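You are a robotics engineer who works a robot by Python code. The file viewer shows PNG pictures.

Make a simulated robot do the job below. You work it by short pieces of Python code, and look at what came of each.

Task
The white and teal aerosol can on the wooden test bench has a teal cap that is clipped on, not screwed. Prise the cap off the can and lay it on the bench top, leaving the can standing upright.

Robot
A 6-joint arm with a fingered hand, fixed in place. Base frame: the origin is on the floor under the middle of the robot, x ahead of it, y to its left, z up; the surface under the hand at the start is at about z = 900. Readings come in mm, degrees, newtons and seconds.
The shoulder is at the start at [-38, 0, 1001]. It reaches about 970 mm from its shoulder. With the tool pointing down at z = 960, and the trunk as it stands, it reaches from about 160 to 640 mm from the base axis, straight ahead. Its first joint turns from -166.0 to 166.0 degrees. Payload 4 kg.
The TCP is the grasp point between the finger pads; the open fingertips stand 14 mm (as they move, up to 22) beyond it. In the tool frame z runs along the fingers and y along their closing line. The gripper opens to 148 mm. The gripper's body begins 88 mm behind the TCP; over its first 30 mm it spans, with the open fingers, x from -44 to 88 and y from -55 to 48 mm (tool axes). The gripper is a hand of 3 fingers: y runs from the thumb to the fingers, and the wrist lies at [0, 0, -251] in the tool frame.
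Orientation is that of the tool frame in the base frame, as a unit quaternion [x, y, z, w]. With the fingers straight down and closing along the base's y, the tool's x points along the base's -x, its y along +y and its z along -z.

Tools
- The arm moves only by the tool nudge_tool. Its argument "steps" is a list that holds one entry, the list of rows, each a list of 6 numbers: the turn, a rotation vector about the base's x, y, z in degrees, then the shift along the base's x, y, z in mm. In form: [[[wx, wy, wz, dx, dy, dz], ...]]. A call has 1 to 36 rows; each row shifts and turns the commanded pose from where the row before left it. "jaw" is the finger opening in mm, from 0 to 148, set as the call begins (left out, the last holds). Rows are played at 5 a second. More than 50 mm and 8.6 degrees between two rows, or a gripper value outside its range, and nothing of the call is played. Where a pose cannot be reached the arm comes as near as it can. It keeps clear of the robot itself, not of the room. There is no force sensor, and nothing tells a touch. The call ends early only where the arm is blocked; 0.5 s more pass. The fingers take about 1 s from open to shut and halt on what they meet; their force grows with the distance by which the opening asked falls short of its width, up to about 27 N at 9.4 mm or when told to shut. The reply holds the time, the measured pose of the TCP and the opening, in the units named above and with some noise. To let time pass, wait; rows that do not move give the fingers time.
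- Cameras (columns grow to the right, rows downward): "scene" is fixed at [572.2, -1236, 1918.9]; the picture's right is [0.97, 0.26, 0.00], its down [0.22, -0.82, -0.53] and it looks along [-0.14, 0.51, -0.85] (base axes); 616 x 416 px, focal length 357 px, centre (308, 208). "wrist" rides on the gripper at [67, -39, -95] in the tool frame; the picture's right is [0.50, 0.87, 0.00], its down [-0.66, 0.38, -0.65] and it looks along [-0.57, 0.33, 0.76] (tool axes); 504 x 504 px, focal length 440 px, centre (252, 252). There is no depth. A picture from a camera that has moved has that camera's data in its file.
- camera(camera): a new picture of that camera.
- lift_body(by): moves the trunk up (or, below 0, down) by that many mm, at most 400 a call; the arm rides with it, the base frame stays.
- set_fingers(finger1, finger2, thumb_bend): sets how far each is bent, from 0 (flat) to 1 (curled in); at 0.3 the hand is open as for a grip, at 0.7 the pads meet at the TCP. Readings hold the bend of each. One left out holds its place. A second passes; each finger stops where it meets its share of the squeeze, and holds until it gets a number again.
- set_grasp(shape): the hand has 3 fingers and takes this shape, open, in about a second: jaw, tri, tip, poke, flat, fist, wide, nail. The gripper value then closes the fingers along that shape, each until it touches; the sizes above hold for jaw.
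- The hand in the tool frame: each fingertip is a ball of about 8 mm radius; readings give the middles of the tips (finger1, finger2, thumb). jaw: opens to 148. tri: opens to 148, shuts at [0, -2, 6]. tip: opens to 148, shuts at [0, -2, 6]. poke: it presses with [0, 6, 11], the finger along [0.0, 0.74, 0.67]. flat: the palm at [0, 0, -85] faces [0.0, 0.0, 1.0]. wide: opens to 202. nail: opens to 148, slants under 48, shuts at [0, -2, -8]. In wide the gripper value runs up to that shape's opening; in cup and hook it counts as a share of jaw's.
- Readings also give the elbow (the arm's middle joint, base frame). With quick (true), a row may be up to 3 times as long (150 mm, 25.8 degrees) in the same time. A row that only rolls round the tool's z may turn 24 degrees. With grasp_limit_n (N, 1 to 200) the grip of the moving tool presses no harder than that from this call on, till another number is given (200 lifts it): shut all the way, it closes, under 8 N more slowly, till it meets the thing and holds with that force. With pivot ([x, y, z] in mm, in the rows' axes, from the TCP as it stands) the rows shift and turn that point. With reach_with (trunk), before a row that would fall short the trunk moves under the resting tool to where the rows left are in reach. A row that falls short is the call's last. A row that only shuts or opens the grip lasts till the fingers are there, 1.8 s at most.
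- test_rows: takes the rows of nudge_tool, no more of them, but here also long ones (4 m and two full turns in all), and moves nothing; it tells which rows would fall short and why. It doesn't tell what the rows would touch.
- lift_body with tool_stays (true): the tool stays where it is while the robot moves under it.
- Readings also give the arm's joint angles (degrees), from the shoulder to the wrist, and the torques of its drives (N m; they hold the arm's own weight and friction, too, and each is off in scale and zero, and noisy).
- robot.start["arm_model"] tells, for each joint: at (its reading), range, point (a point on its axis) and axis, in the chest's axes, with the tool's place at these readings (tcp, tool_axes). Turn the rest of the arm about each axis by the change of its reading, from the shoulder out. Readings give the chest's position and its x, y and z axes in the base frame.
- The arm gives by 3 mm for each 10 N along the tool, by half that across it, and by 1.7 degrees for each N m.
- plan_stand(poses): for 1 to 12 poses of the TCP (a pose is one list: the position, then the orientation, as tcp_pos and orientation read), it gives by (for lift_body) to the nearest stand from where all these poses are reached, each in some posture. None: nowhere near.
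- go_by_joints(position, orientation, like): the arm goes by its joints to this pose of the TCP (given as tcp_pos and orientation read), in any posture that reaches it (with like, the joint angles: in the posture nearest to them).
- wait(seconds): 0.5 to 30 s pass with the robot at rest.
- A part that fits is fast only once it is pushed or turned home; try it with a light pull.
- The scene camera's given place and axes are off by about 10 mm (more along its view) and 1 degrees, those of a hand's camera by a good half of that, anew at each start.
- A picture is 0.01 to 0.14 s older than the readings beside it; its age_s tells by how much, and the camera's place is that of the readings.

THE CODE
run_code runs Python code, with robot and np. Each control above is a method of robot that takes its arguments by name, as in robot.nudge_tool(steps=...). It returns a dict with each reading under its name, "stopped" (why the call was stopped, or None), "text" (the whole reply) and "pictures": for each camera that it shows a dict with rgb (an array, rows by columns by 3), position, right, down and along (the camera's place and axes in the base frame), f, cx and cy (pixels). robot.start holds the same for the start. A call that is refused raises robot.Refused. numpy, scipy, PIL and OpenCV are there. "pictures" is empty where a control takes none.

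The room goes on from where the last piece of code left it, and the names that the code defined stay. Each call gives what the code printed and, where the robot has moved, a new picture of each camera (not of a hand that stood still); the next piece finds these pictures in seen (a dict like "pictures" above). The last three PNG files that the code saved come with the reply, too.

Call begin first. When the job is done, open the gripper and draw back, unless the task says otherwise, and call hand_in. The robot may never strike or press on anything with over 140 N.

Request:
begin()

```text
The code runs in /workdir/runs/start0.
time: 0.0
tcp_pos: [193.7, -344.3, 1287.5]
orientation: [0.001, 1.0, -0.002, 0.001]
finger_gap: 147.8
shape: jaw
bend: [0.3, 0.3, 0.3]
fingertips: [[71.6, 41.5, 6.0], [-70.9, 41.1, 6.3], [0.3, -82.6, 5.4]]
joint angles: [70.6, 6.9, 0.0, 53.5, 11.8, 115.2, -155.1]
joint torques: [0.74, -10.39, -0.29, -6.14, -0.08, -0.08, 0.04]
elbow: [62.8, -77.8, 1354.5]
trunk travel left (down, up): [-150.0, 167.0]
chest position: [-67.3, 0.1, 1006.7]
chest axes: [[0.9806, 0.0004, -0.196], [-0.0004, 1.0, 0.0], [0.196, 0.0001, 0.9806]]
at 0 s; pictures: scene, wrist
```

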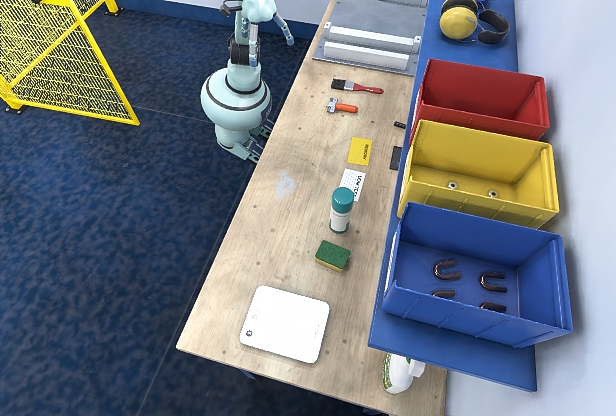

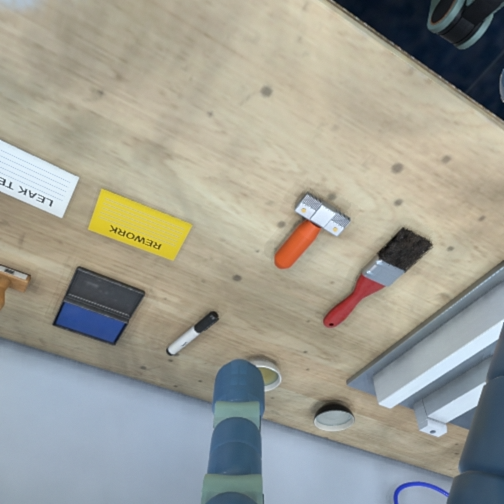

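```python
from PIL import Image
import json
s=robot.start
for k,v in s.items():
    if k not in('pictures','text'): print(k,v)
for c,p in s['pictures'].items():
    print(c,{k:v for k,v in p.items() if k!='rgb'})
im=Image.fromarray(s['pictures']['scene']['rgb'])
im.resize((1848,1248),Image.LANCZOS).save('scene0.png')
im.crop((290,150,400,290)).resize((880,1120),Image.LANCZOS).save('can0.png')
```

```text
stopped None
time 0.0
tcp_pos [193.7, -344.3, 1287.5]
orientation [0.001, 1.0, -0.002, 0.001]
finger_gap 147.8
shape jaw
bend [0.3, 0.3, 0.3]
fingertips [[71.6, 41.5, 6.0], [-70.9, 41.1, 6.3], [0.3, -82.6, 5.4]]
joint angles [70.6, 6.9, 0.0, 53.5, 11.8, 115.2, -155.1]
joint torques [0.74, -10.39, -0.29, -6.14, -0.08, -0.08, 0.04]
elbow [62.8, -77.8, 1354.5]
trunk travel left (down, up) [-150.0, 167.0]
chest position [-67.3, 0.1, 1006.7]
chest axes [[0.9806, 0.0004, -0.196], [-0.0004, 1.0, 0.0], [0.196, 0.0001, 0.9806]]
arm_model {'at': [70.6, 6.87, 0.0, 53.49, 11.83, 115.16, -155.14], 'range': [[-164.0, 164.0], [-84.0, 118.0], [0.0, 0.0], [2.0, 147.0], [-164.0, 164.0], [-115.0, 115.0], [-172.0, 172.0]], 'point': [[30.0, 0.0, -167.5], [30.0, 0.0, 0.0], [34.5, -12.7, 111.5], [57.4, -77.9, 367.2], [83.1, -150.8, 454.9], [151.0, -343.4, 571.1], [164.8, -343.7, 502.5]], 'axis': [[0.0, 0.0, -1.0], [0.9432, 0.3322, 0.0], [0.0, 0.0, 0.0], [0.9432, 0.3322, 0.0], [0.2887, -0.8198, 0.4945], [0.8895, 0.4208, 0.1781], [0.1977, -0.003, -0.9803]], 'slides': [False, False, False, False, False, False, False], 'tcp': [200.5, -344.2, 325.4], 'tool_axes': [[-0.9803, -0.0003, -0.1977], [0.0003, 1.0, -0.003], [0.1977, -0.003, -0.9803]]}
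scene {'position': array([  572.2, -1236. ,  1918.9]), 'right': array([0.9652, 0.2615, 0.    ]), 'down': array([ 0.2221, -0.8199, -0.5276]), 'along': array([-0.138 ,  0.5092, -0.8495]), 'f': 357.4, 'cx': 308.0, 'cy': 208.0, 'age_s': 0.018}
wrist {'position': array([ 126.9, -383.2, 1380.5]), 'right': array([-0.5003,  0.8659, -0.0039]), 'down': array([0.6542, 0.3809, 0.6535]), 'along': array([ 0.5673,  0.3243, -0.757 ]), 'f': 439.6, 'cx': 252.0, 'cy': 252.0, 'age_s': 0.04}
at 0 s; pictures: scene0.png, can0.png
```

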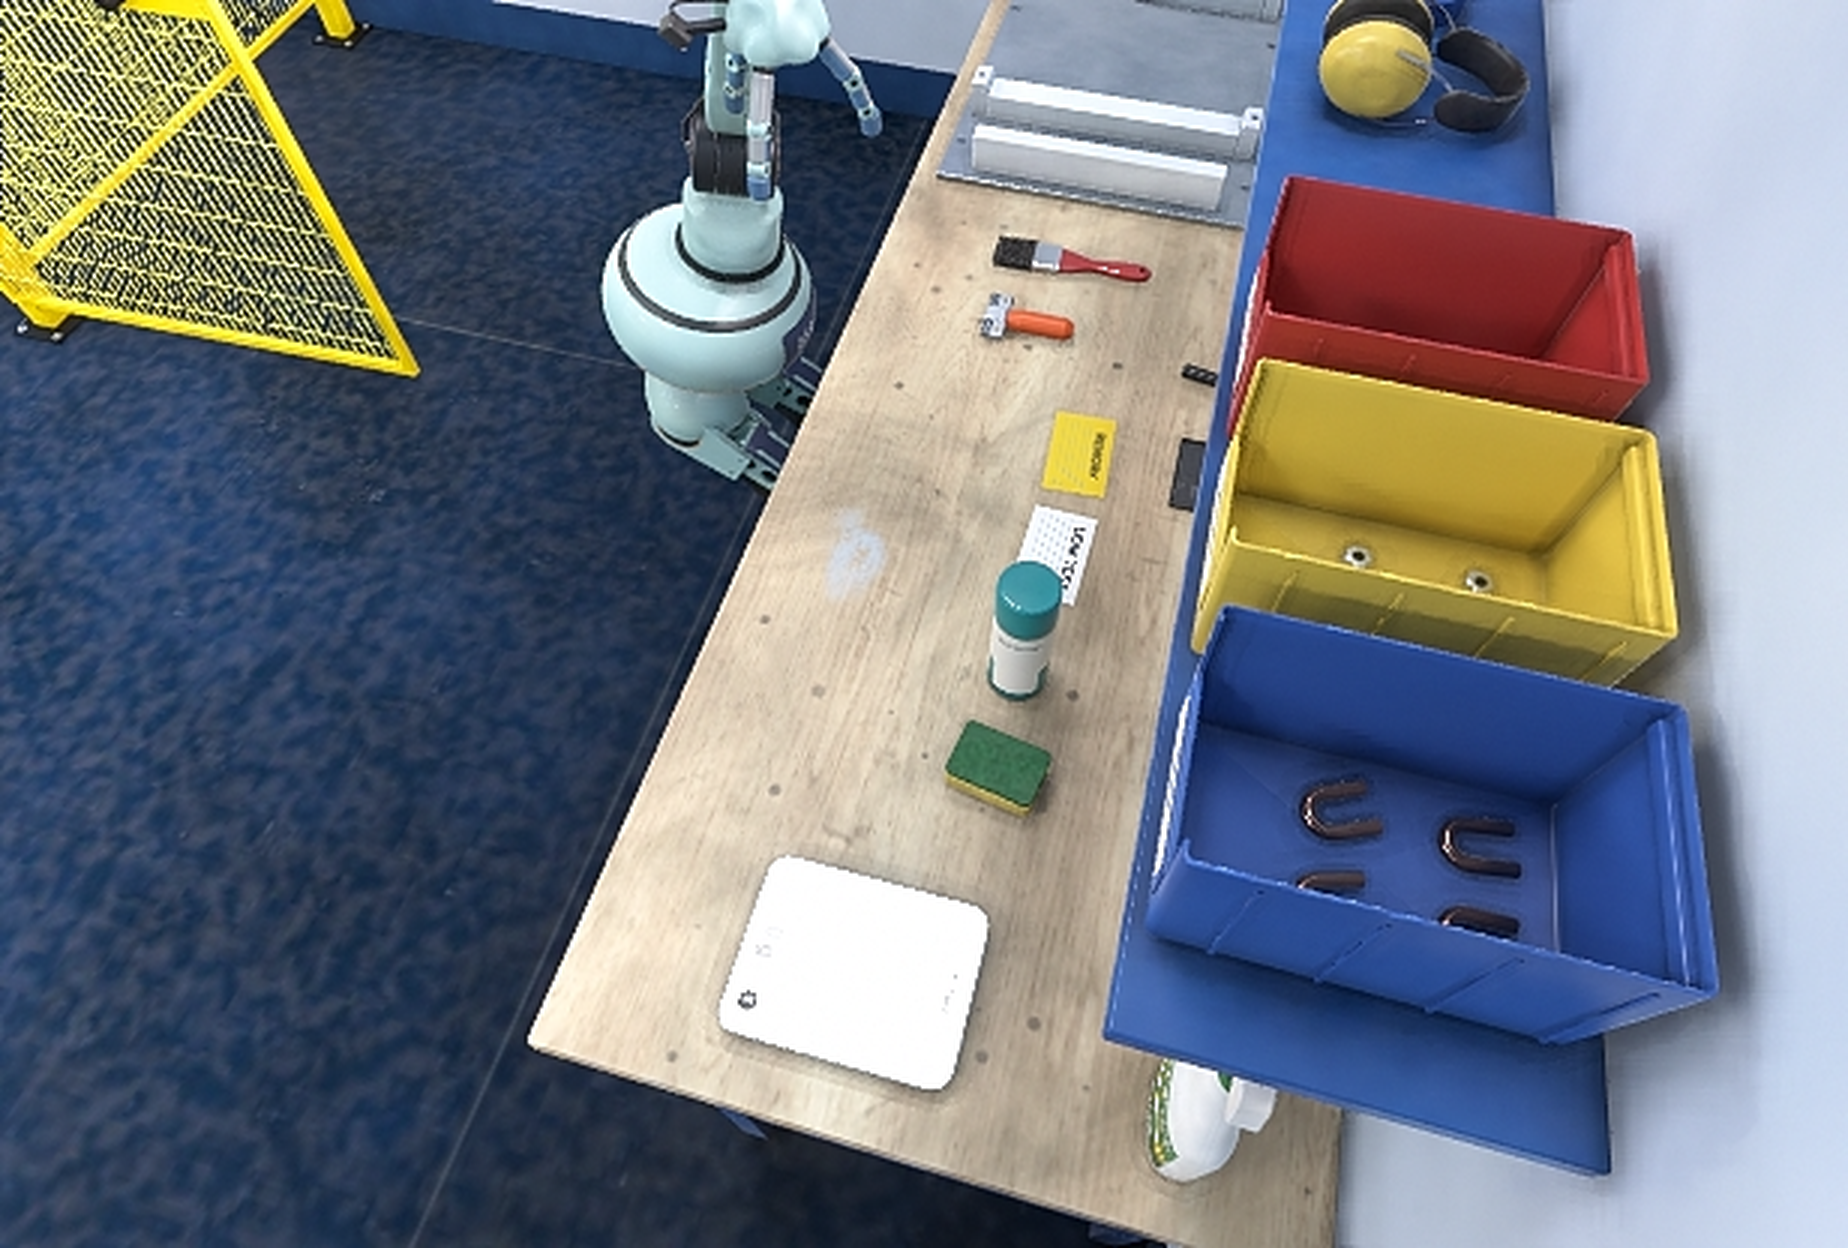

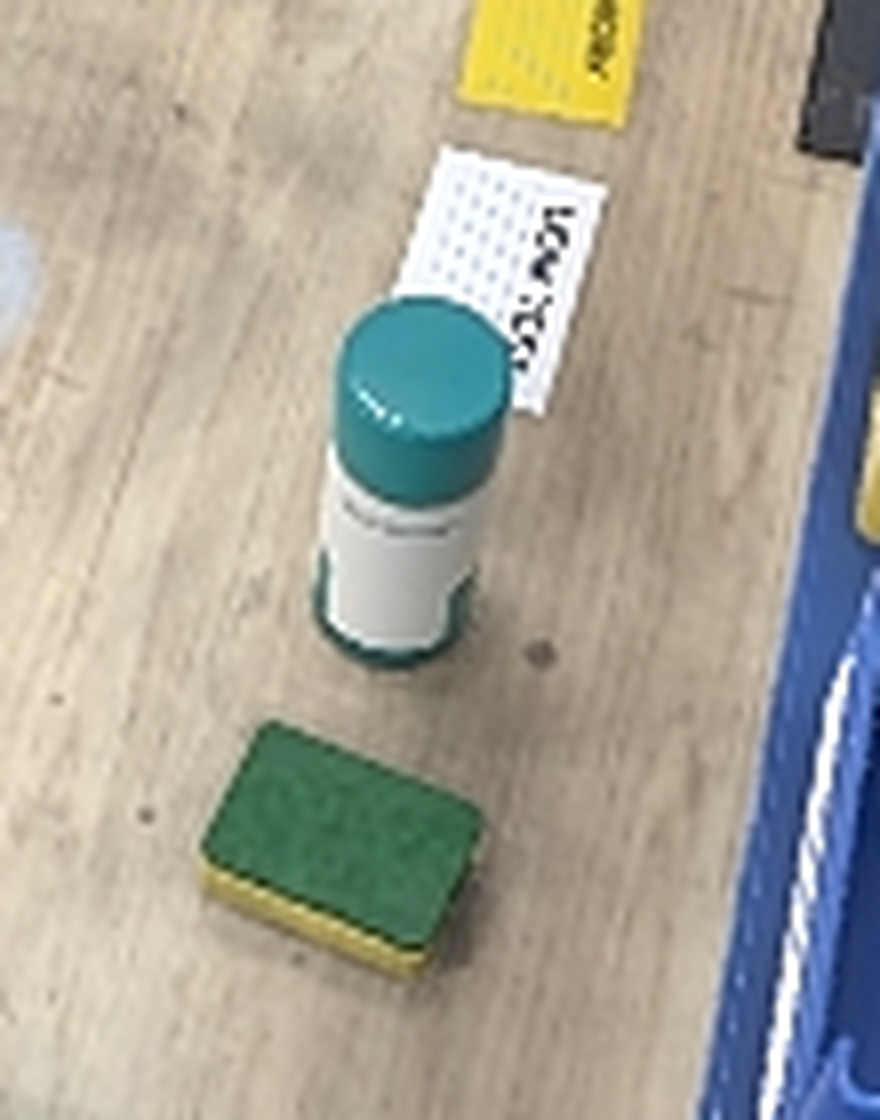

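```python
from scipy.spatial.transform import Rotation as Rot
np.set_printoptions(precision=1,suppress=True,linewidth=150)
def ray(p,u,v):
    d=np.array(p['along'])+np.array(p['right'])*(u-p['cx'])/p['f']+np.array(p['down'])*(v-p['cy'])/p['f']
    return np.array(p['position']),d/np.linalg.norm(d)
def onz(p,u,v,z):
    o,d=ray(p,u,v); return o+d*(z-o[2])/d[2]
def proj(p,X):
    r=np.array(X,float)-p['position']; zz=r@p['along']
    return np.stack([p['cx']+p['f']*(r@p['right'])/zz,p['cy']+p['f']*(r@p['down'])/zz],-1)
def tri(obs):
    A=np.zeros((3,3));b=np.zeros(3)
    for p,u,v in obs:
        o,d=ray(p,u,v);M=np.eye(3)-np.outer(d,d);A+=M;b+=M@o
    X=np.linalg.solve(A,b)
    return X,[np.linalg.norm(proj(p,X)-[u,v]) for p,u,v in obs]
S0=s['pictures']['scene'];W0=s['pictures']['wrist']
print('can base',onz(S0,290+390/8,150+605/8,900))
for z in (1030,1050,1070,1090):print('cap top',onz(S0,290+425/8,150+365/8,z))
print('sponge',onz(S0,290+340/8,150+835/8,930))
for n,(u,v) in dict(corner=(530/3,1042/3),edge=(935/3,150/3),back=(1340/3,1200/3),scale=(855/3,970/3),fix1=(938/3,178/3),fix2=(1240/3,226/3)).items(): print(n,onz(S0,u,v,900))
print(tri([(S0,1057/3,413/3),(W0,192,224)]))
print(tri([(S0,1116/3,419/3),(W0,174,260)]))
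print(tri([(S0,1043/3,488/3),(W0,102,189)]))
print(tri([(S0,1143/3,272/3),(W0,331,322)]))
for z in (1200,1250,1300,1350,1400):print('shelf',onz(S0,1105/3,1037/3,z),onz(S0,1610/3,1172/3,z),onz(S0,1280/3,20/3,z))
Image.fromarray(W0['rgb']).resize((1260,1260),Image.LANCZOS).save('w0.png')
```

```text
can base [ 521.  -664.3  900. ]
cap top [ 517.8 -633.6 1030. ]
cap top [ 519.1 -647.2 1050. ]
cap top [ 520.3 -660.7 1070. ]
cap top [ 521.5 -674.3 1090. ]
sponge [ 525.9 -782.7  930. ]
corner [  180.1 -1145.7   900. ]
edge [198.1 209.6 900. ]
back [  892.2 -1082.9   900. ]
scale [  443.9 -1008.4   900. ]
fix1 [220.  144.6 900. ]
fix2 [672.  152.3 900. ]
(array([ 487.1, -272.8,  896.8]), [np.float64(0.0993262953988462), np.float64(0.18307859118040432)])
(array([ 560.9, -266.9,  898.8]), [np.float64(0.5056185289596921), np.float64(1.1847655878623669)])
(array([ 494.7, -397.5,  896.4]), [np.float64(0.18933756933652077), np.float64(0.45014374715378624)])
(array([551.4,  11.6, 903.9]), [np.float64(0.15204773416379755), np.float64(0.2931693630166136)])
shelf [  647.7 -1073.8  1200. ] [  953.2 -1070.6  1200. ] [ 646.9  141.  1200. ]
shelf [  642.4 -1085.1  1250. ] [  926.7 -1082.1  1250. ] [ 641.7   45.3 1250. ]
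shelf [  637.2 -1096.4  1300. ] [  900.2 -1093.6  1300. ] [ 636.5  -50.5 1300. ]
shelf [  631.9 -1107.6  1350. ] [  873.7 -1105.1  1350. ] [ 631.3 -146.3 1350. ]
shelf [  626.7 -1118.9  1400. ] [  847.2 -1116.6  1400. ] [ 626.1 -242.1 1400. ]
at 0 s; pictures: w0.png
```

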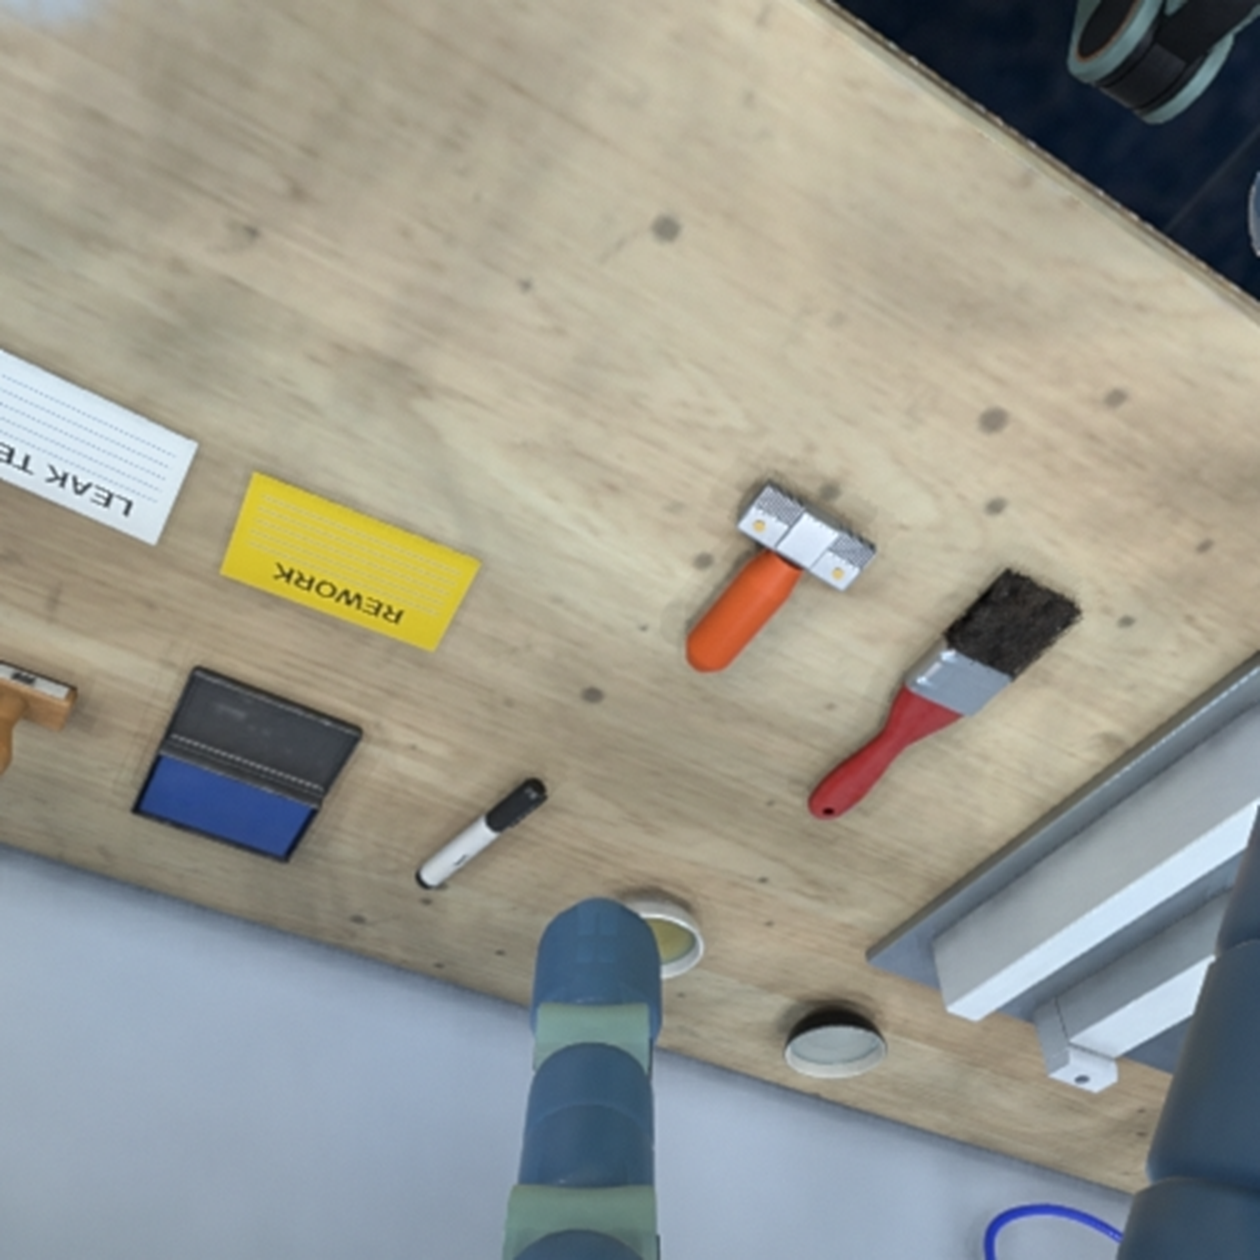

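```python
from scipy.optimize import least_squares
AM=s['arm_model']
J=[0,1,3,4,5,6]
def fk(q,st=None,full=False):
    st=st or cur
    R=np.eye(3);t=np.zeros(3);pts=[]
    for i in range(7):
        if i==2: continue
        a=np.array(AM['axis'][i]);a=a/np.linalg.norm(a);p=np.array(AM['point'][i])
        pts.append(R@p+t)
        Ri=Rot.from_rotvec(a*np.radians(q[i]-AM['at'][i])).as_matrix()
        t=R@(p-Ri@p)+t;R=R@Ri
    C=np.array(st['chest axes']).T;c=np.array(st['chest position'])
    P=C@(R@np.array(AM['tcp'])+t)+c;Rt=C@R@np.array(AM['tool_axes']).T
    if full: return P,Rt,[C@x+c for x in pts]
    return P,Rt
cur=s
print(fk(s['joint angles']))
def ik(P,Rt,q0,st=None):
    lo=[AM['range'][i][0] for i in J];hi=[AM['range'][i][1] for i in J]
    def f(x):
        q=np.zeros(7);q[J]=x;p,R=fk(q,st)
        return np.r_[p-P,5*np.degrees(Rot.from_matrix(R@Rt.T).as_rotvec())]
    x0=np.clip(np.array(q0,float)[J],np.array(lo)+.01,np.array(hi)-.01)
    r=least_squares(f,x0,bounds=(lo,hi));q=np.zeros(7);q[J]=r.x
    return q,np.linalg.norm(r.fun)
def frame(az,pitch,roll):
    # tool z: azimuth az, pitched down by pitch; roll 0 -> tool x up, y horizontal
    a,p=np.radians([az,pitch])
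    z=np.array([np.cos(a)*np.cos(p),np.sin(a)*np.cos(p),-np.sin(p)])
    x=np.array([np.cos(a)*np.sin(p),np.sin(a)*np.sin(p),np.cos(p)])
    y=np.cross(z,x)
    return np.c_[x,y,z]@Rot.from_euler('z',roll,degrees=True).as_matrix()
rng=np.random.default_rng(0)
def iks(P,Rt,n=12,st=None):
    out=[]
    for k in range(n):
        q0=[rng.uniform(20,80),rng.uniform(0,80),0,rng.uniform(20,120),rng.uniform(-160,160),rng.uniform(-100,100),rng.uniform(-170,170)]
        q,e=ik(P,Rt,q0,st)
        if e<1 and not any(np.abs(q-o).max()<2 for o in out): out.append(q)
    return out
for pitch in (0,15,30,45,60,75,90):
    print(pitch,iks(np.array([521,-664,1050.]),frame(-50,pitch,0),8))
```

```text
(array([ 193. , -344. , 1286.2]), array([[-1.,  0.,  0.],
       [ 0.,  1., -0.],
       [-0., -0., -1.]]))
0 [array([ 51.2,  42.6,   0. ,  74.5,  -1. , -34.4,  99.6])]
15 [array([ 52.1,  39.4,   0. ,  69.1, 161. ,  11.6, -63.2]), array([ 52.1,  39.4,   0. ,  69.1, -18.9, -11.6, 116.8])]
30 [array([52.9, 41.6,  0. , 55. , 22.4, 17.2, 75.2]), array([  52.9,   41.6,    0. ,   55. , -157.6,  -17.3, -104.8])]
45 []
60 []
75 []
90 []
at 0 s; pictures: none, as the robot has not moved
```

```python
P=np.array([390,-510,1130.]);Rt=frame(-50,20,0)
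sol=iks(P,Rt,12);print(sol)
for q in sol:
    print(q)
    for a in np.linspace(0,1,9):
        qq=np.array(s['joint angles'])*(1-a)+a*q
        p,R=fk(qq);print('   ',p,R[:,2].round(2))
```

```text
[array([ 55.2,   4.9,   0. , 108.9, -34.2, -13.5, 130.6]), array([ 55.2,   4.9,   0. , 108.9, 145.8,  13.4, -49.3])]
[ 55.2   4.9   0.  108.9 -34.2 -13.5 130.6]
    [ 193.  -344.  1286.2] [ 0. -0. -1.]
    [ 202.2 -403.8 1253.6] [-0.  -0.2 -1. ]
    [ 209.8 -458.2 1227.3] [-0.  -0.4 -0.9]
    [ 220.7 -504.5 1207.1] [-0.  -0.5 -0.8]
    [ 238.9 -539.8 1191.6] [ 0.  -0.7 -0.8]
    [ 266.5 -560.9 1178.4] [ 0.1 -0.8 -0.6]
    [ 303.3 -564.6 1164.8] [ 0.2 -0.8 -0.5]
    [ 346.3 -548.2 1148.8] [ 0.4 -0.8 -0.4]
    [ 390. -510. 1130.] [ 0.6 -0.7 -0.3]
[ 55.2   4.9   0.  108.9 145.8  13.4 -49.3]
    [ 193.  -344.  1286.2] [ 0. -0. -1.]
    [ 280.6 -347.  1261.5] [ 0.3  0.  -0.9]
    [ 362.4 -343.8 1259.4] [ 0.6  0.1 -0.8]
    [ 427.2 -348.6 1274.5] [ 0.8  0.1 -0.6]
    [ 468.  -370.9 1292.9] [ 0.9  0.  -0.3]
    [ 482.1 -411.  1297.2] [ 1.  -0.2 -0.2]
    [ 470.4 -459.  1273.5] [ 0.9 -0.4 -0.1]
    [ 437.5 -498.  1215.9] [ 0.8 -0.6 -0.2]
    [ 390. -510. 1130.] [ 0.6 -0.7 -0.3]
at 0 s; pictures: none, as the robot has not moved
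```

```python
def upd(r):
    global cur
    cur=r;return r
def quat(R): return Rot.from_matrix(R).as_quat().tolist()
def show(r):
    print('t',r['time'],'stopped',r['stopped'],'tcp',r['tcp_pos'],'q',r['orientation'],'gap',r['finger_gap'],'bend',r['bend'])
    print('  tips',r['fingertips'],'\n  joints',r['joint angles'],'torq',r['joint torques'])
P=np.array([390,-510,1110.]);Rt=frame(-50,5,0)
q,e=ik(P,Rt,[55,5,0,108,-20,-25,120]);print(q,e)
r=upd(robot.go_by_joints(position=P.tolist(),orientation=quat(Rt),like=q.tolist()));show(r);print(r['text'])
```

```text
[ 53.4   9.7   0.  118.1  -5.6 -40.3 103.1] 3.6111526463670566e-12
t 5.0 stopped None tcp [389.4, -510.0, 1109.5] q [0.668, -0.31, 0.614, 0.285] gap 147.8 bend [0.3, 0.3, 0.3]
  tips [[71.6, 41.5, 6.0], [-70.9, 41.1, 6.3], [0.3, -82.6, 5.4]] 
  joints [53.5, 9.8, 0.0, 118.2, -6.0, -40.6, 103.3] torq [0.87, -12.95, -0.16, -6.79, 0.17, -1.12, 0.02]
time: 5.0
tcp_pos: [389.4, -510.0, 1109.5]
orientation: [0.668, -0.31, 0.614, 0.285]
finger_gap: 147.8
shape: jaw
bend: [0.3, 0.3, 0.3]
fingertips: [[71.6, 41.5, 6.0], [-70.9, 41.1, 6.3], [0.3, -82.6, 5.4]]
joint angles: [53.5, 9.8, 0.0, 118.2, -6.0, -40.6, 103.3]
joint torques: [0.87, -12.95, -0.16, -6.79, 0.17, -1.12, 0.02]
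elbow: [92.2, -79.7, 1341.8]
trunk travel left (down, up): [-150.0, 167.0]
chest position: [-67.4, 0.2, 1006.7]
chest axes: [[0.9806, 0.0, -0.196], [0.0, 1.0, -0.0001], [0.196, 0.0001, 0.9806]]
at 5 s; pictures: scene, wrist
```

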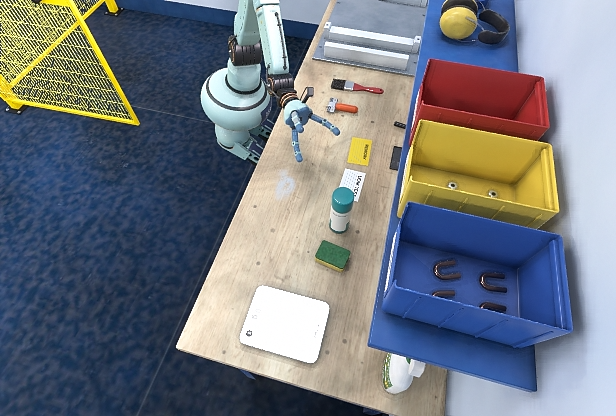

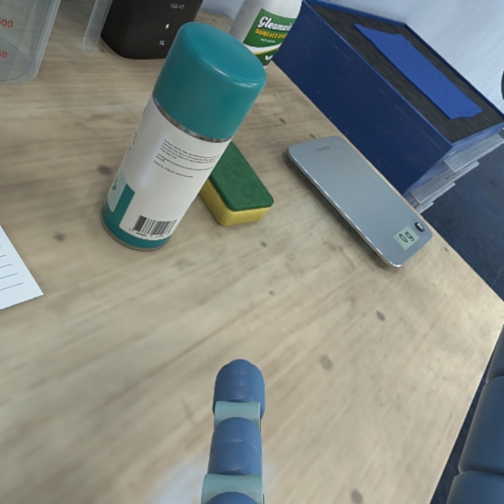

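```python
W1=seen['wrist'];S1=seen['scene']
def crop(p,box,k,name):
    im=Image.fromarray(p['rgb']).crop(box);im.resize((int(im.width*k),int(im.height*k)),Image.LANCZOS).save(name)
crop(W1,(80,0,300,260),5,'a.png')
crop(S1,(250,60,400,260),6,'b.png')
print({k:v for k,v in W1.items() if k!='rgb'})
```

```text
{'position': array([ 362.7, -417.8, 1184.8]), 'right': array([-0.6, -0.6,  0.5]), 'down': array([-0.7,  0.3, -0.6]), 'along': array([ 0.2, -0.8, -0.6]), 'f': 439.6, 'cx': 252.0, 'cy': 252.0, 'age_s': 0.048}
at 5 s; pictures: a.png, b.png
```

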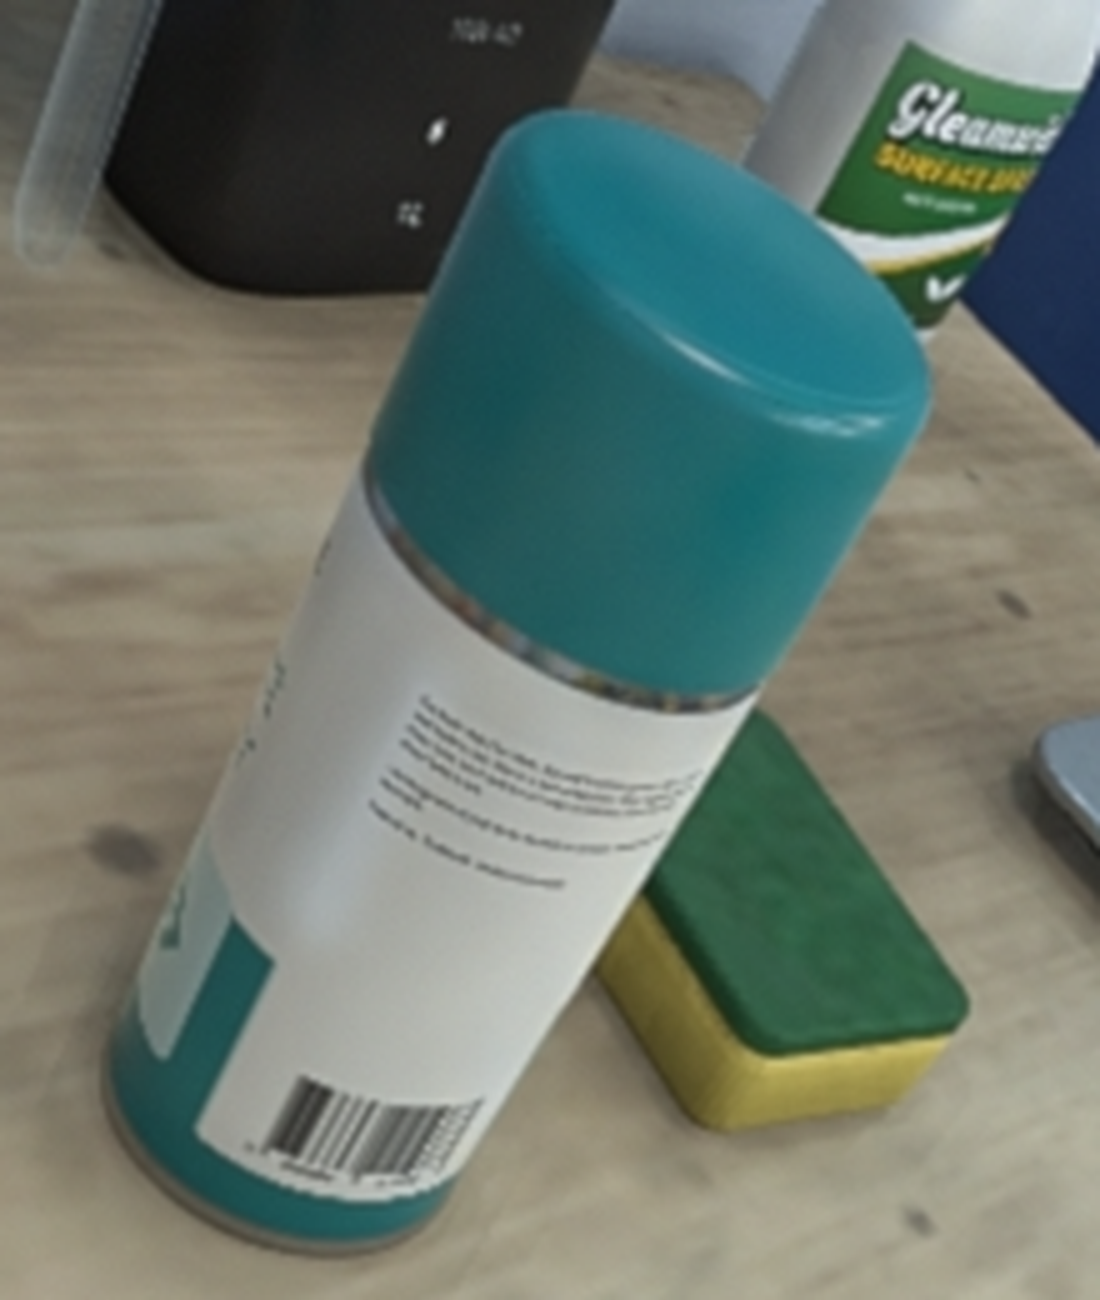

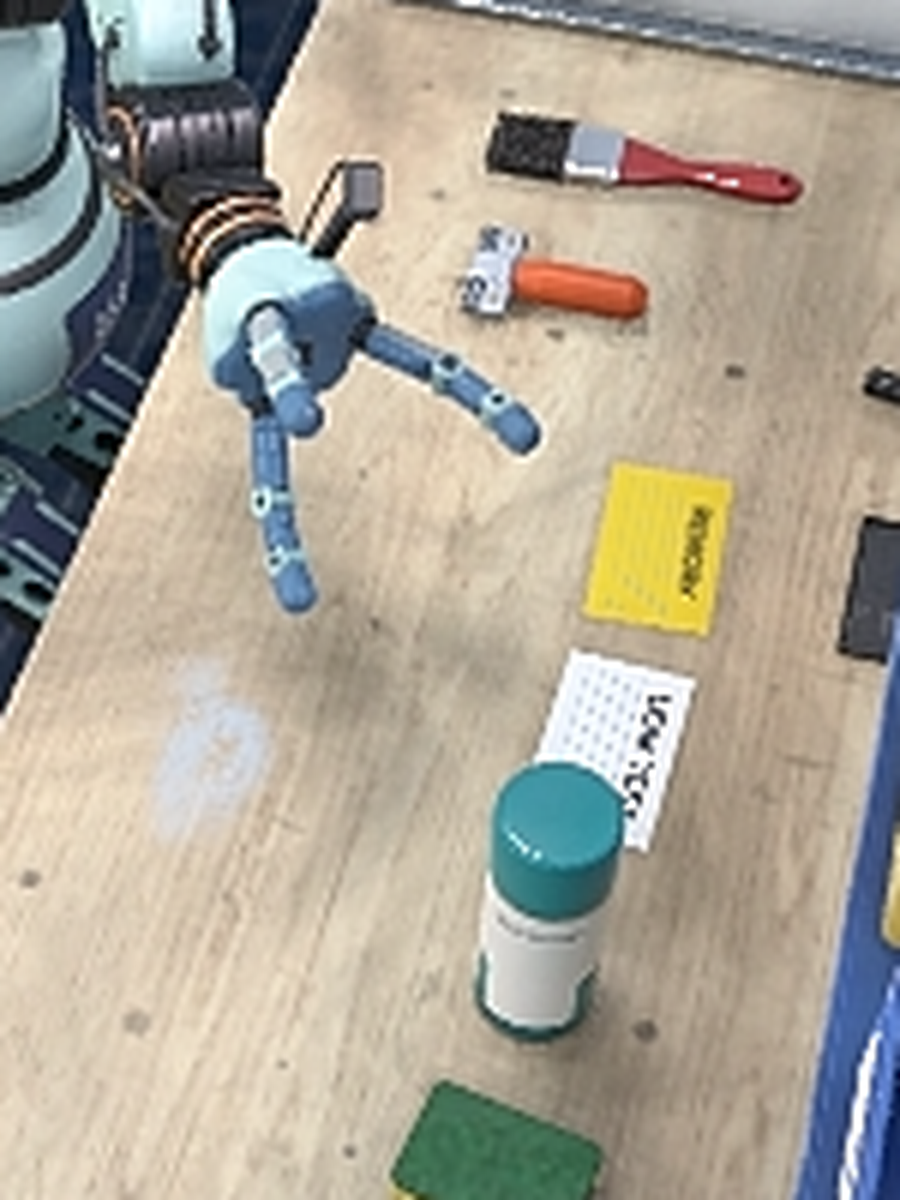

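```python
from PIL import ImageDraw
def circ(c,r,z,n=180):
    a=np.linspace(0,2*np.pi,n);return np.c_[c[0]+r*np.cos(a),c[1]+r*np.sin(a),np.full(n,z)]
def c2(u,v): return (80+u/5,v/5)
bot=[c2(*x) for x in [(103,1100),(140,1170),(220,1228),(320,1255),(400,1240),(440,1210)]]
capb=[c2(*x) for x in [(375,480),(420,550),(500,615),(600,672),(700,697),(745,690)]]
top=[c2(*x) for x in [(520,120),(570,108),(650,120),(750,170),(850,250),(915,335),(932,390)]]
def dist(p,pts,c,r,z):
    uv=proj(p,circ(c,r,z,1440));return [np.linalg.norm(uv-x,axis=1).min() for x in pts]
def f(x): return np.r_[dist(W1,bot,x[:2],x[2],900),dist(W1,capb,x[:2],x[2],x[3]),dist(W1,top,x[:2],x[2]-1,x[4]-1)]
rr=least_squares(f,[521,-664,29,1025,1075],diff_step=1e-3);print(rr.x,rr.fun)
tab=[]
for b in (0.0,0.15,0.3,0.4,0.45,0.5,0.55,0.6,0.65,0.7):
    r=upd(robot.set_fingers(finger1=b,finger2=b,thumb_bend=b));print(b,r['bend'],r['fingertips'],r['finger_gap'])
r=upd(robot.set_fingers(finger1=.3,finger2=.3,thumb_bend=.3))
for b in (0.7,0.8,0.9,1.0):
    r=upd(robot.set_fingers(thumb_bend=b));print(b,r['bend'],r['fingertips'],r['finger_gap'])
print(r['text'])
```

```text
[ 529.1 -661.4   32.  1029.2 1075.4] [0.5 0.3 0.3 0.3 0.3 0.5 0.2 0.1 0.9 0.2 0.5 0.6 0.3 0.5 0.9 0.7 0.1 1.1 0.1]
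0.0 [0.03, 0.03, 0.01] [[95.9, 54.3, -13.5], [-95.7, 55.0, -13.0], [-0.4, -111.3, -13.9]] 177.7
0.15 [0.15, 0.15, 0.05] [[86.3, 49.9, -2.6], [-85.6, 49.8, -3.1], [-0.2, -99.0, -4.5]] 157.2
0.3 [0.3, 0.3, 0.25] [[71.1, 40.3, 4.9], [-71.0, 40.2, 5.1], [0.0, -82.3, 6.2]] 127.3
0.4 [0.4, 0.4, 0.36] [[55.6, 31.6, 6.3], [-54.6, 31.4, 5.6], [-0.6, -69.8, 6.4]] 101.0
0.45 [0.45, 0.45, 0.43] [[46.4, 26.7, 5.6], [-47.0, 27.3, 7.1], [-0.1, -53.9, 6.5]] 78.9
0.5 [0.5, 0.5, 0.5] [[38.4, 21.9, 6.1], [-40.1, 23.2, 6.5], [-0.3, -44.8, 6.4]] 63.3
0.55 [0.55, 0.55, 0.55] [[32.2, 18.5, 6.2], [-31.5, 18.4, 5.3], [0.1, -35.1, 6.4]] 47.6
0.6 [0.6, 0.6, 0.6] [[22.3, 12.9, 6.0], [-23.6, 12.8, 6.2], [0.3, -27.1, 6.2]] 30.8
0.65 [0.65, 0.65, 0.65] [[14.8, 8.9, 6.4], [-15.4, 8.2, 5.6], [0.0, -17.3, 4.9]] 14.7
0.7 [0.69, 0.69, 0.7] [[8.2, 3.8, 6.8], [-7.8, 4.5, 7.3], [-0.1, -9.1, 6.6]] 0.1
0.7 [0.3, 0.3, 0.7] [[69.7, 41.5, 5.6], [-71.0, 41.0, 6.3], [0.2, -7.8, 5.3]] 70.3
0.8 [0.3, 0.3, 0.8] [[69.7, 41.5, 5.6], [-71.0, 41.0, 6.3], [0.4, 8.7, -6.0]] 63.2
0.9 [0.3, 0.3, 0.93] [[69.7, 41.5, 5.6], [-71.0, 41.0, 6.3], [-0.3, 22.1, -21.6]] 63.2
1.0 [0.3, 0.3, 1.0] [[69.7, 41.5, 5.6], [-71.0, 41.0, 6.3], [0.4, 28.4, -40.5]] 70.5
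time: 20.1
tcp_pos: [389.5, -510.2, 1109.5]
orientation: [0.667, -0.309, 0.615, 0.285]
finger_gap: 70.5
shape: fingers
bend: [0.3, 0.3, 1.0]
fingertips: [[69.7, 41.5, 5.6], [-71.0, 41.0, 6.3], [0.4, 28.4, -40.5]]
joint angles: [53.5, 9.8, 0.0, 118.2, -6.0, -40.6, 103.3]
joint torques: [1.28, -13.14, -0.55, -6.27, 0.09, -1.04, 0.01]
elbow: [92.2, -79.7, 1341.8]
trunk travel left (down, up): [-150.0, 167.0]
chest position: [-67.3, 0.1, 1006.7]
chest axes: [[0.9806, 0.0, -0.196], [0.0, 1.0, 0.0], [0.196, 0.0, 0.9806]]
at 20 s; pictures: scene, wrist
```

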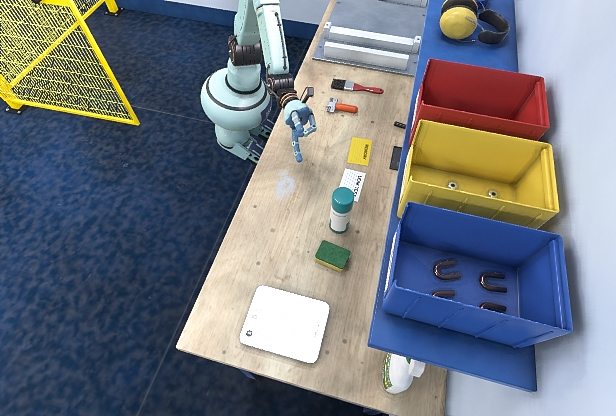

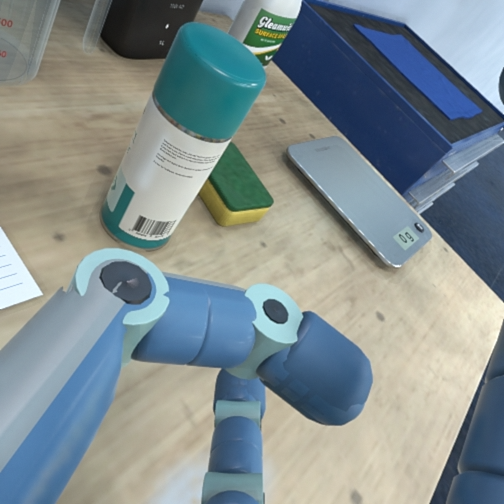

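```python
r=upd(robot.set_grasp(shape='jaw'))
cmdP=np.array([390,-510,1110.]);cmdR=frame(-50,5,0)
def rows_to(P,R,mm=25,deg=5,P0=None,R0=None):
    P0=cmdP if P0 is None else P0;R0=cmdR if R0 is None else R0
    d=np.array(P,float)-P0;w=np.degrees(Rot.from_matrix(R@R0.T).as_rotvec())
    n=int(max(1,np.ceil(np.linalg.norm(d)/mm),np.ceil(np.linalg.norm(w)/deg)))
    return [np.r_[w/n,d/n].tolist() for _ in range(n)]
def meas(r=None):
    r=r or cur
    return np.array(r['tcp_pos']),Rot.from_quat(r['orientation']).as_matrix()
def err(r=None):
    p,R=meas(r);return p-cmdP,np.degrees(Rot.from_matrix(R@cmdR.T).as_rotvec())
def move(P=None,R=None,mm=25,deg=5,quiet=False,**kw):
    global cmdP,cmdR
    P=cmdP if P is None else np.array(P,float);R=cmdR if R is None else R
    rows=rows_to(P,R,mm,deg)
    for i in range(0,len(rows),36):
        r=upd(robot.nudge_tool(steps=[rows[i:i+36]],**kw))
        if r['stopped']:
            print('STOPPED',r['stopped']);cmdP,cmdR=meas(r);show(r);return r
    cmdP,cmdR=P.copy(),R.copy()
    if not quiet: show(r);print('  err',*err(r))
    return r
can=np.array([529.1,-661.4])
Rg=frame(-50,0,0)
def side(back,z,c=None,R=None,yo=-15):
    c=can if c is None else c;R=Rg if R is None else R
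    return np.r_[c,z]-R[:,2]*back-R[:,1]*yo
print(robot.test_rows(steps=[rows_to(side(100,1020),Rg)])['text'])
r=move(side(100,1020),Rg)
```

```text
every row is in reach
fingertips at the last pose, as now bent (base frame): [[426.0, -626.0, 1091.0], [426.0, -626.0, 949.0], [519.0, -549.0, 1020.0]]
t 22.7 stopped None tcp [452.3, -596.1, 1020.1] q [0.641, -0.298, 0.642, 0.297] gap 147.1 bend [0.3, 0.3, 0.3]
  tips [[70.7, 41.0, 5.8], [-71.0, 41.0, 6.3], [0.1, -81.5, 6.9]] 
  joints [51.7, 33.2, 0.0, 100.1, -1.6, -50.7, 100.0] torq [2.37, -20.27, -0.39, -5.95, 0.08, -1.17, 0.09]
  err [-1.  -1.7  0.1] [ 0.  -0.1  0.2]
at 23 s; pictures: scene, wrist
```

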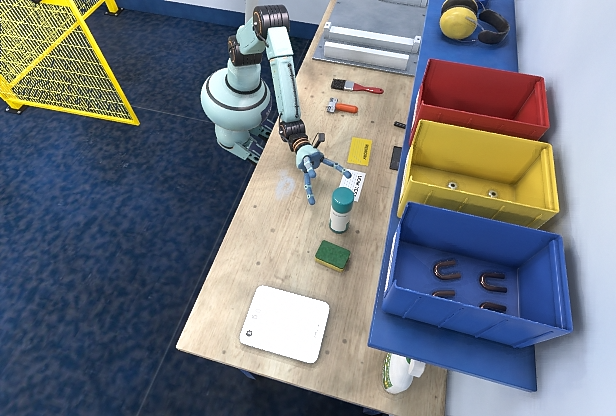

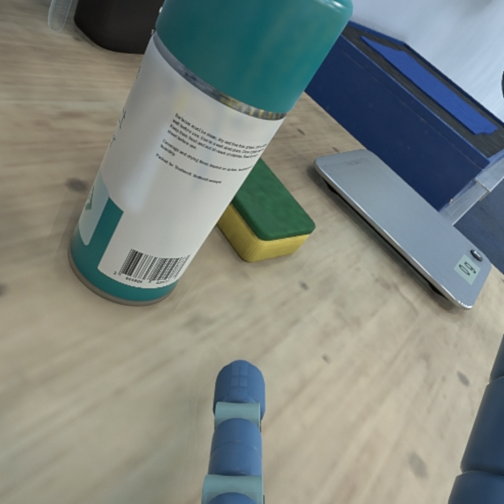

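```python
W2=seen['wrist'];S2=seen['scene']
def overlay(p,curves,name,box=None,k=3,pts=()):
    box=box or (0,0,p['rgb'].shape[1],p['rgb'].shape[0])
    im=Image.fromarray(p['rgb']).crop(box);im=im.resize((int(im.width*k),int(im.height*k)),Image.LANCZOS);d=ImageDraw.Draw(im)
    for c in curves:
        uv=(proj(p,c)-box[:2])*k
        for u,v in uv[::2]: d.ellipse([u-1,v-1,u+1,v+1],fill=(255,0,0))
    for c in pts:
        u,v=(proj(p,c)-box[:2])*k; d.ellipse([u-4,v-4,u+4,v+4],outline=(255,255,0))
    im.save(name)
def cancurves(c,r=32,z0=900,z1=1029,z2=1075): return [circ(c,r,z0),circ(c,r,z1),circ(c,r,z2)]
overlay(W2,cancurves(can),'a.png',(50,0,370,320),4)
```

```text
at 23 s; pictures: a.png
```

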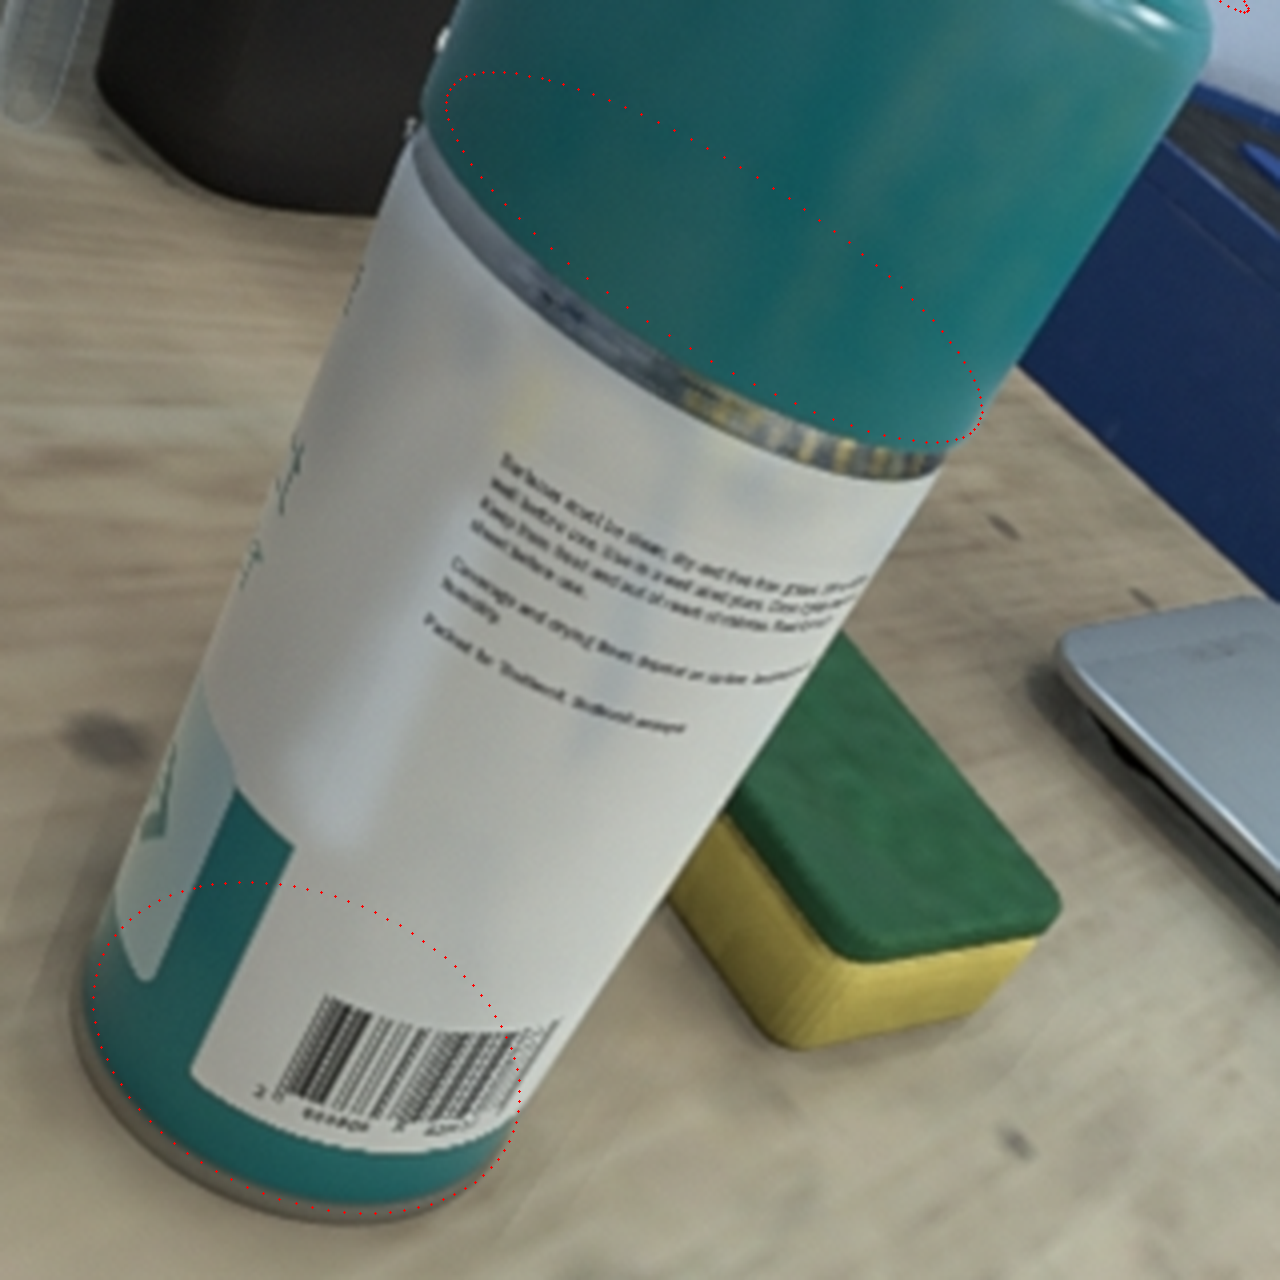

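```python
def c3(u,v): return (50+u/4,v/4)
bot2=[c3(*x) for x in [(72,1020),(95,1100),(160,1170),(250,1212),(350,1226),(430,1212),(490,1175)]]
capb2=[c3(*x) for x in [(425,125),(470,195),(560,275),(680,365),(800,422),(900,449),(960,450)]]
def f(x): return np.r_[dist(W1,bot,x[:2],x[2],x[5]),dist(W1,capb,x[:2],x[6],x[3]),dist(W1,top,x[:2],x[6]-1,x[4]-1),dist(W2,bot2,x[:2],x[2],x[5]),dist(W2,capb2,x[:2],x[6],x[3])]
rr=least_squares(f,[529,-661,32,1029,1075,900,32],x_scale=1,diff_step=3e-4);print(rr.x,rr.fun)
overlay(S2,cancurves(rr.x[:2],rr.x[2],rr.x[5],rr.x[3],rr.x[4]),'a.png',(280,130,400,260),8,pts=[meas()[0]+meas()[1]@np.array(t) for t in cur['fingertips']])
print([proj(W2,meas()[0]+meas()[1]@np.array(t)) for t in cur['fingertips']])
```

```text
[ 533.7 -666.9   34.  1025.4 1072.1  890.7   33.6] [2.7 2.9 3.2 2.7 1.9 0.1 1.4 1.1 1.5 0.6 0.3 0.4 2.2 0.8 1.1 1.2 0.5 0.5 0.  1.3 2.7 2.9 1.4 0.  0.4 0.4 1.5 0.4 0.7 0.7 0.1 0.4 1.5]
[array([569.7,  83.9]), array([256.6, 384.1]), array([-47. ,  82.9])]
at 23 s; pictures: a.png
```

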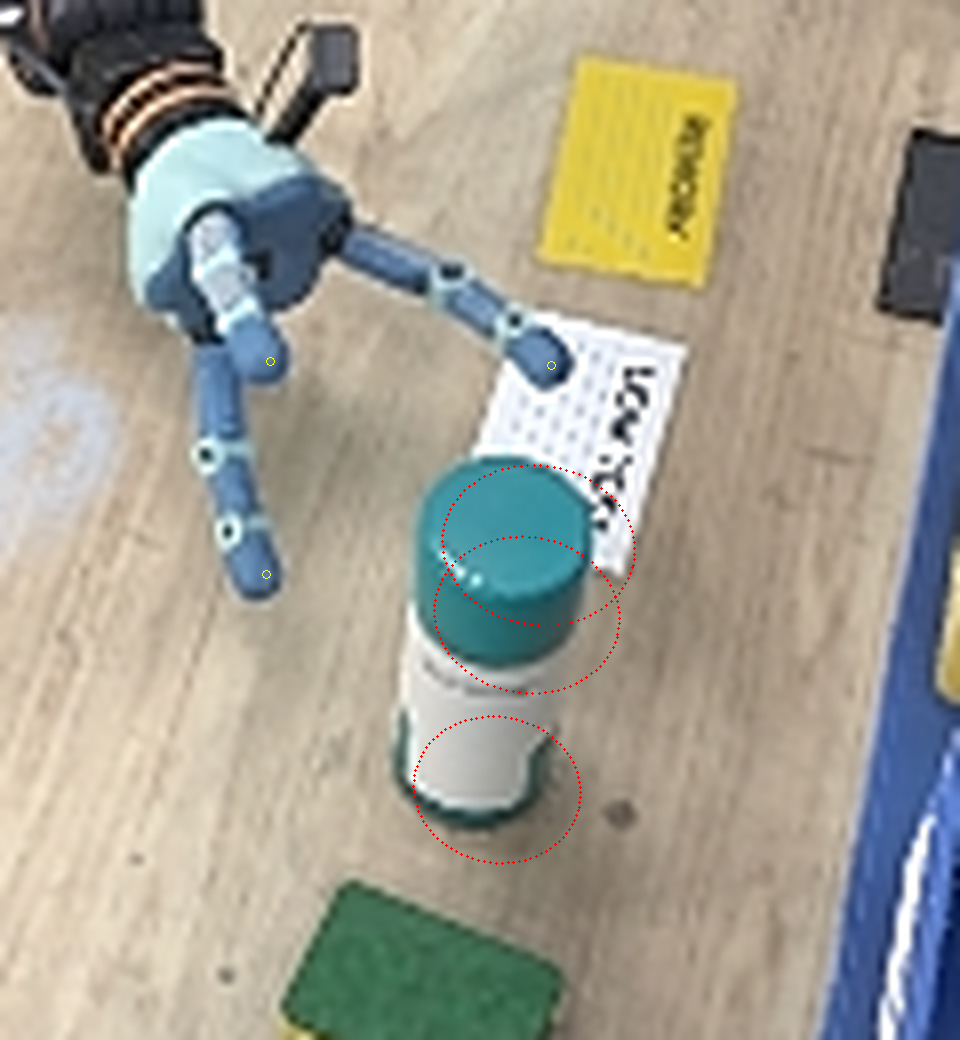

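```python
views=[(W0,s),(W2,cur)]
def snap():
    r=robot.camera(camera='wrist');return r
r=move([380,-500,1090],Rg,quiet=True)
r=snap();print(r.keys(),r['pictures'].keys())
def grab():
    robot.wait(seconds=0.5);r=robot.camera(camera='wrist');views.append((r['pictures']['wrist'],r));return r
grab()
for P,R in [([380,-500,1090],frame(-50,5,40)),([380,-500,1090],frame(-50,15,-45)),([360,-480,1060],frame(-50,10,-90)),([350,-450,1060],frame(-35,15,-30)),([400,-440,1060],frame(-62,15,15)),([380,-500,1090],frame(-50,10,0))]:
    t=robot.test_rows(steps=[rows_to(P,R,25,6)])['text']
    print(t.split('\n')[0])
    if 'every row' in t:
        r=move(P,R,25,6,quiet=True);print(r['joint angles'],*err());grab()
ims=[Image.fromarray(v[0]['rgb']) for v in views]
M=Image.new('RGB',(504*3,504*3))
for i,im in enumerate(ims[:9]):M.paste(im,(504*(i%3),504*(i//3)))
M.save('a.png')
```

```text
dict_keys(['stopped', 'text', 'taken', 'pictures']) dict_keys(['wrist'])
every row is in reach
[53.3, 10.1, 0.0, 121.8, -5.4, -44.4, 142.6] [1.2 0.2 0.4] [-0.   0.1  0.2]
every row is in reach
[54.1, 6.7, 0.0, 117.8, -12.2, -27.3, 63.7] [0.7 0.2 0.5] [-0.1  0.2 -0.3]
every row is in reach
[53.7, 8.1, 0.0, 127.0, -7.1, -42.6, 13.4] [-0.7  0.3 -0.2] [-0.1  0.2  0.1]
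every row is in reach
[62.6, 5.6, 0.0, 127.8, -42.7, -45.5, 96.2] [ 1.4 -0.6  0.3] [ 0.2 -0.   0.2]
every row is in reach
[37.6, 5.8, 0.0, 122.4, 40.5, -34.8, 84.2] [ 0.6  1.1 -0.7] [ 0.2 -0.2 -0. ]
every row is in reach
[53.8, 8.3, 0.0, 120.2, -8.2, -36.1, 105.2] [ 0.1 -0.2 -1.6] [ 0.1 -0.1  0.1]
at 41 s; pictures: scene, wrist, a.png
```

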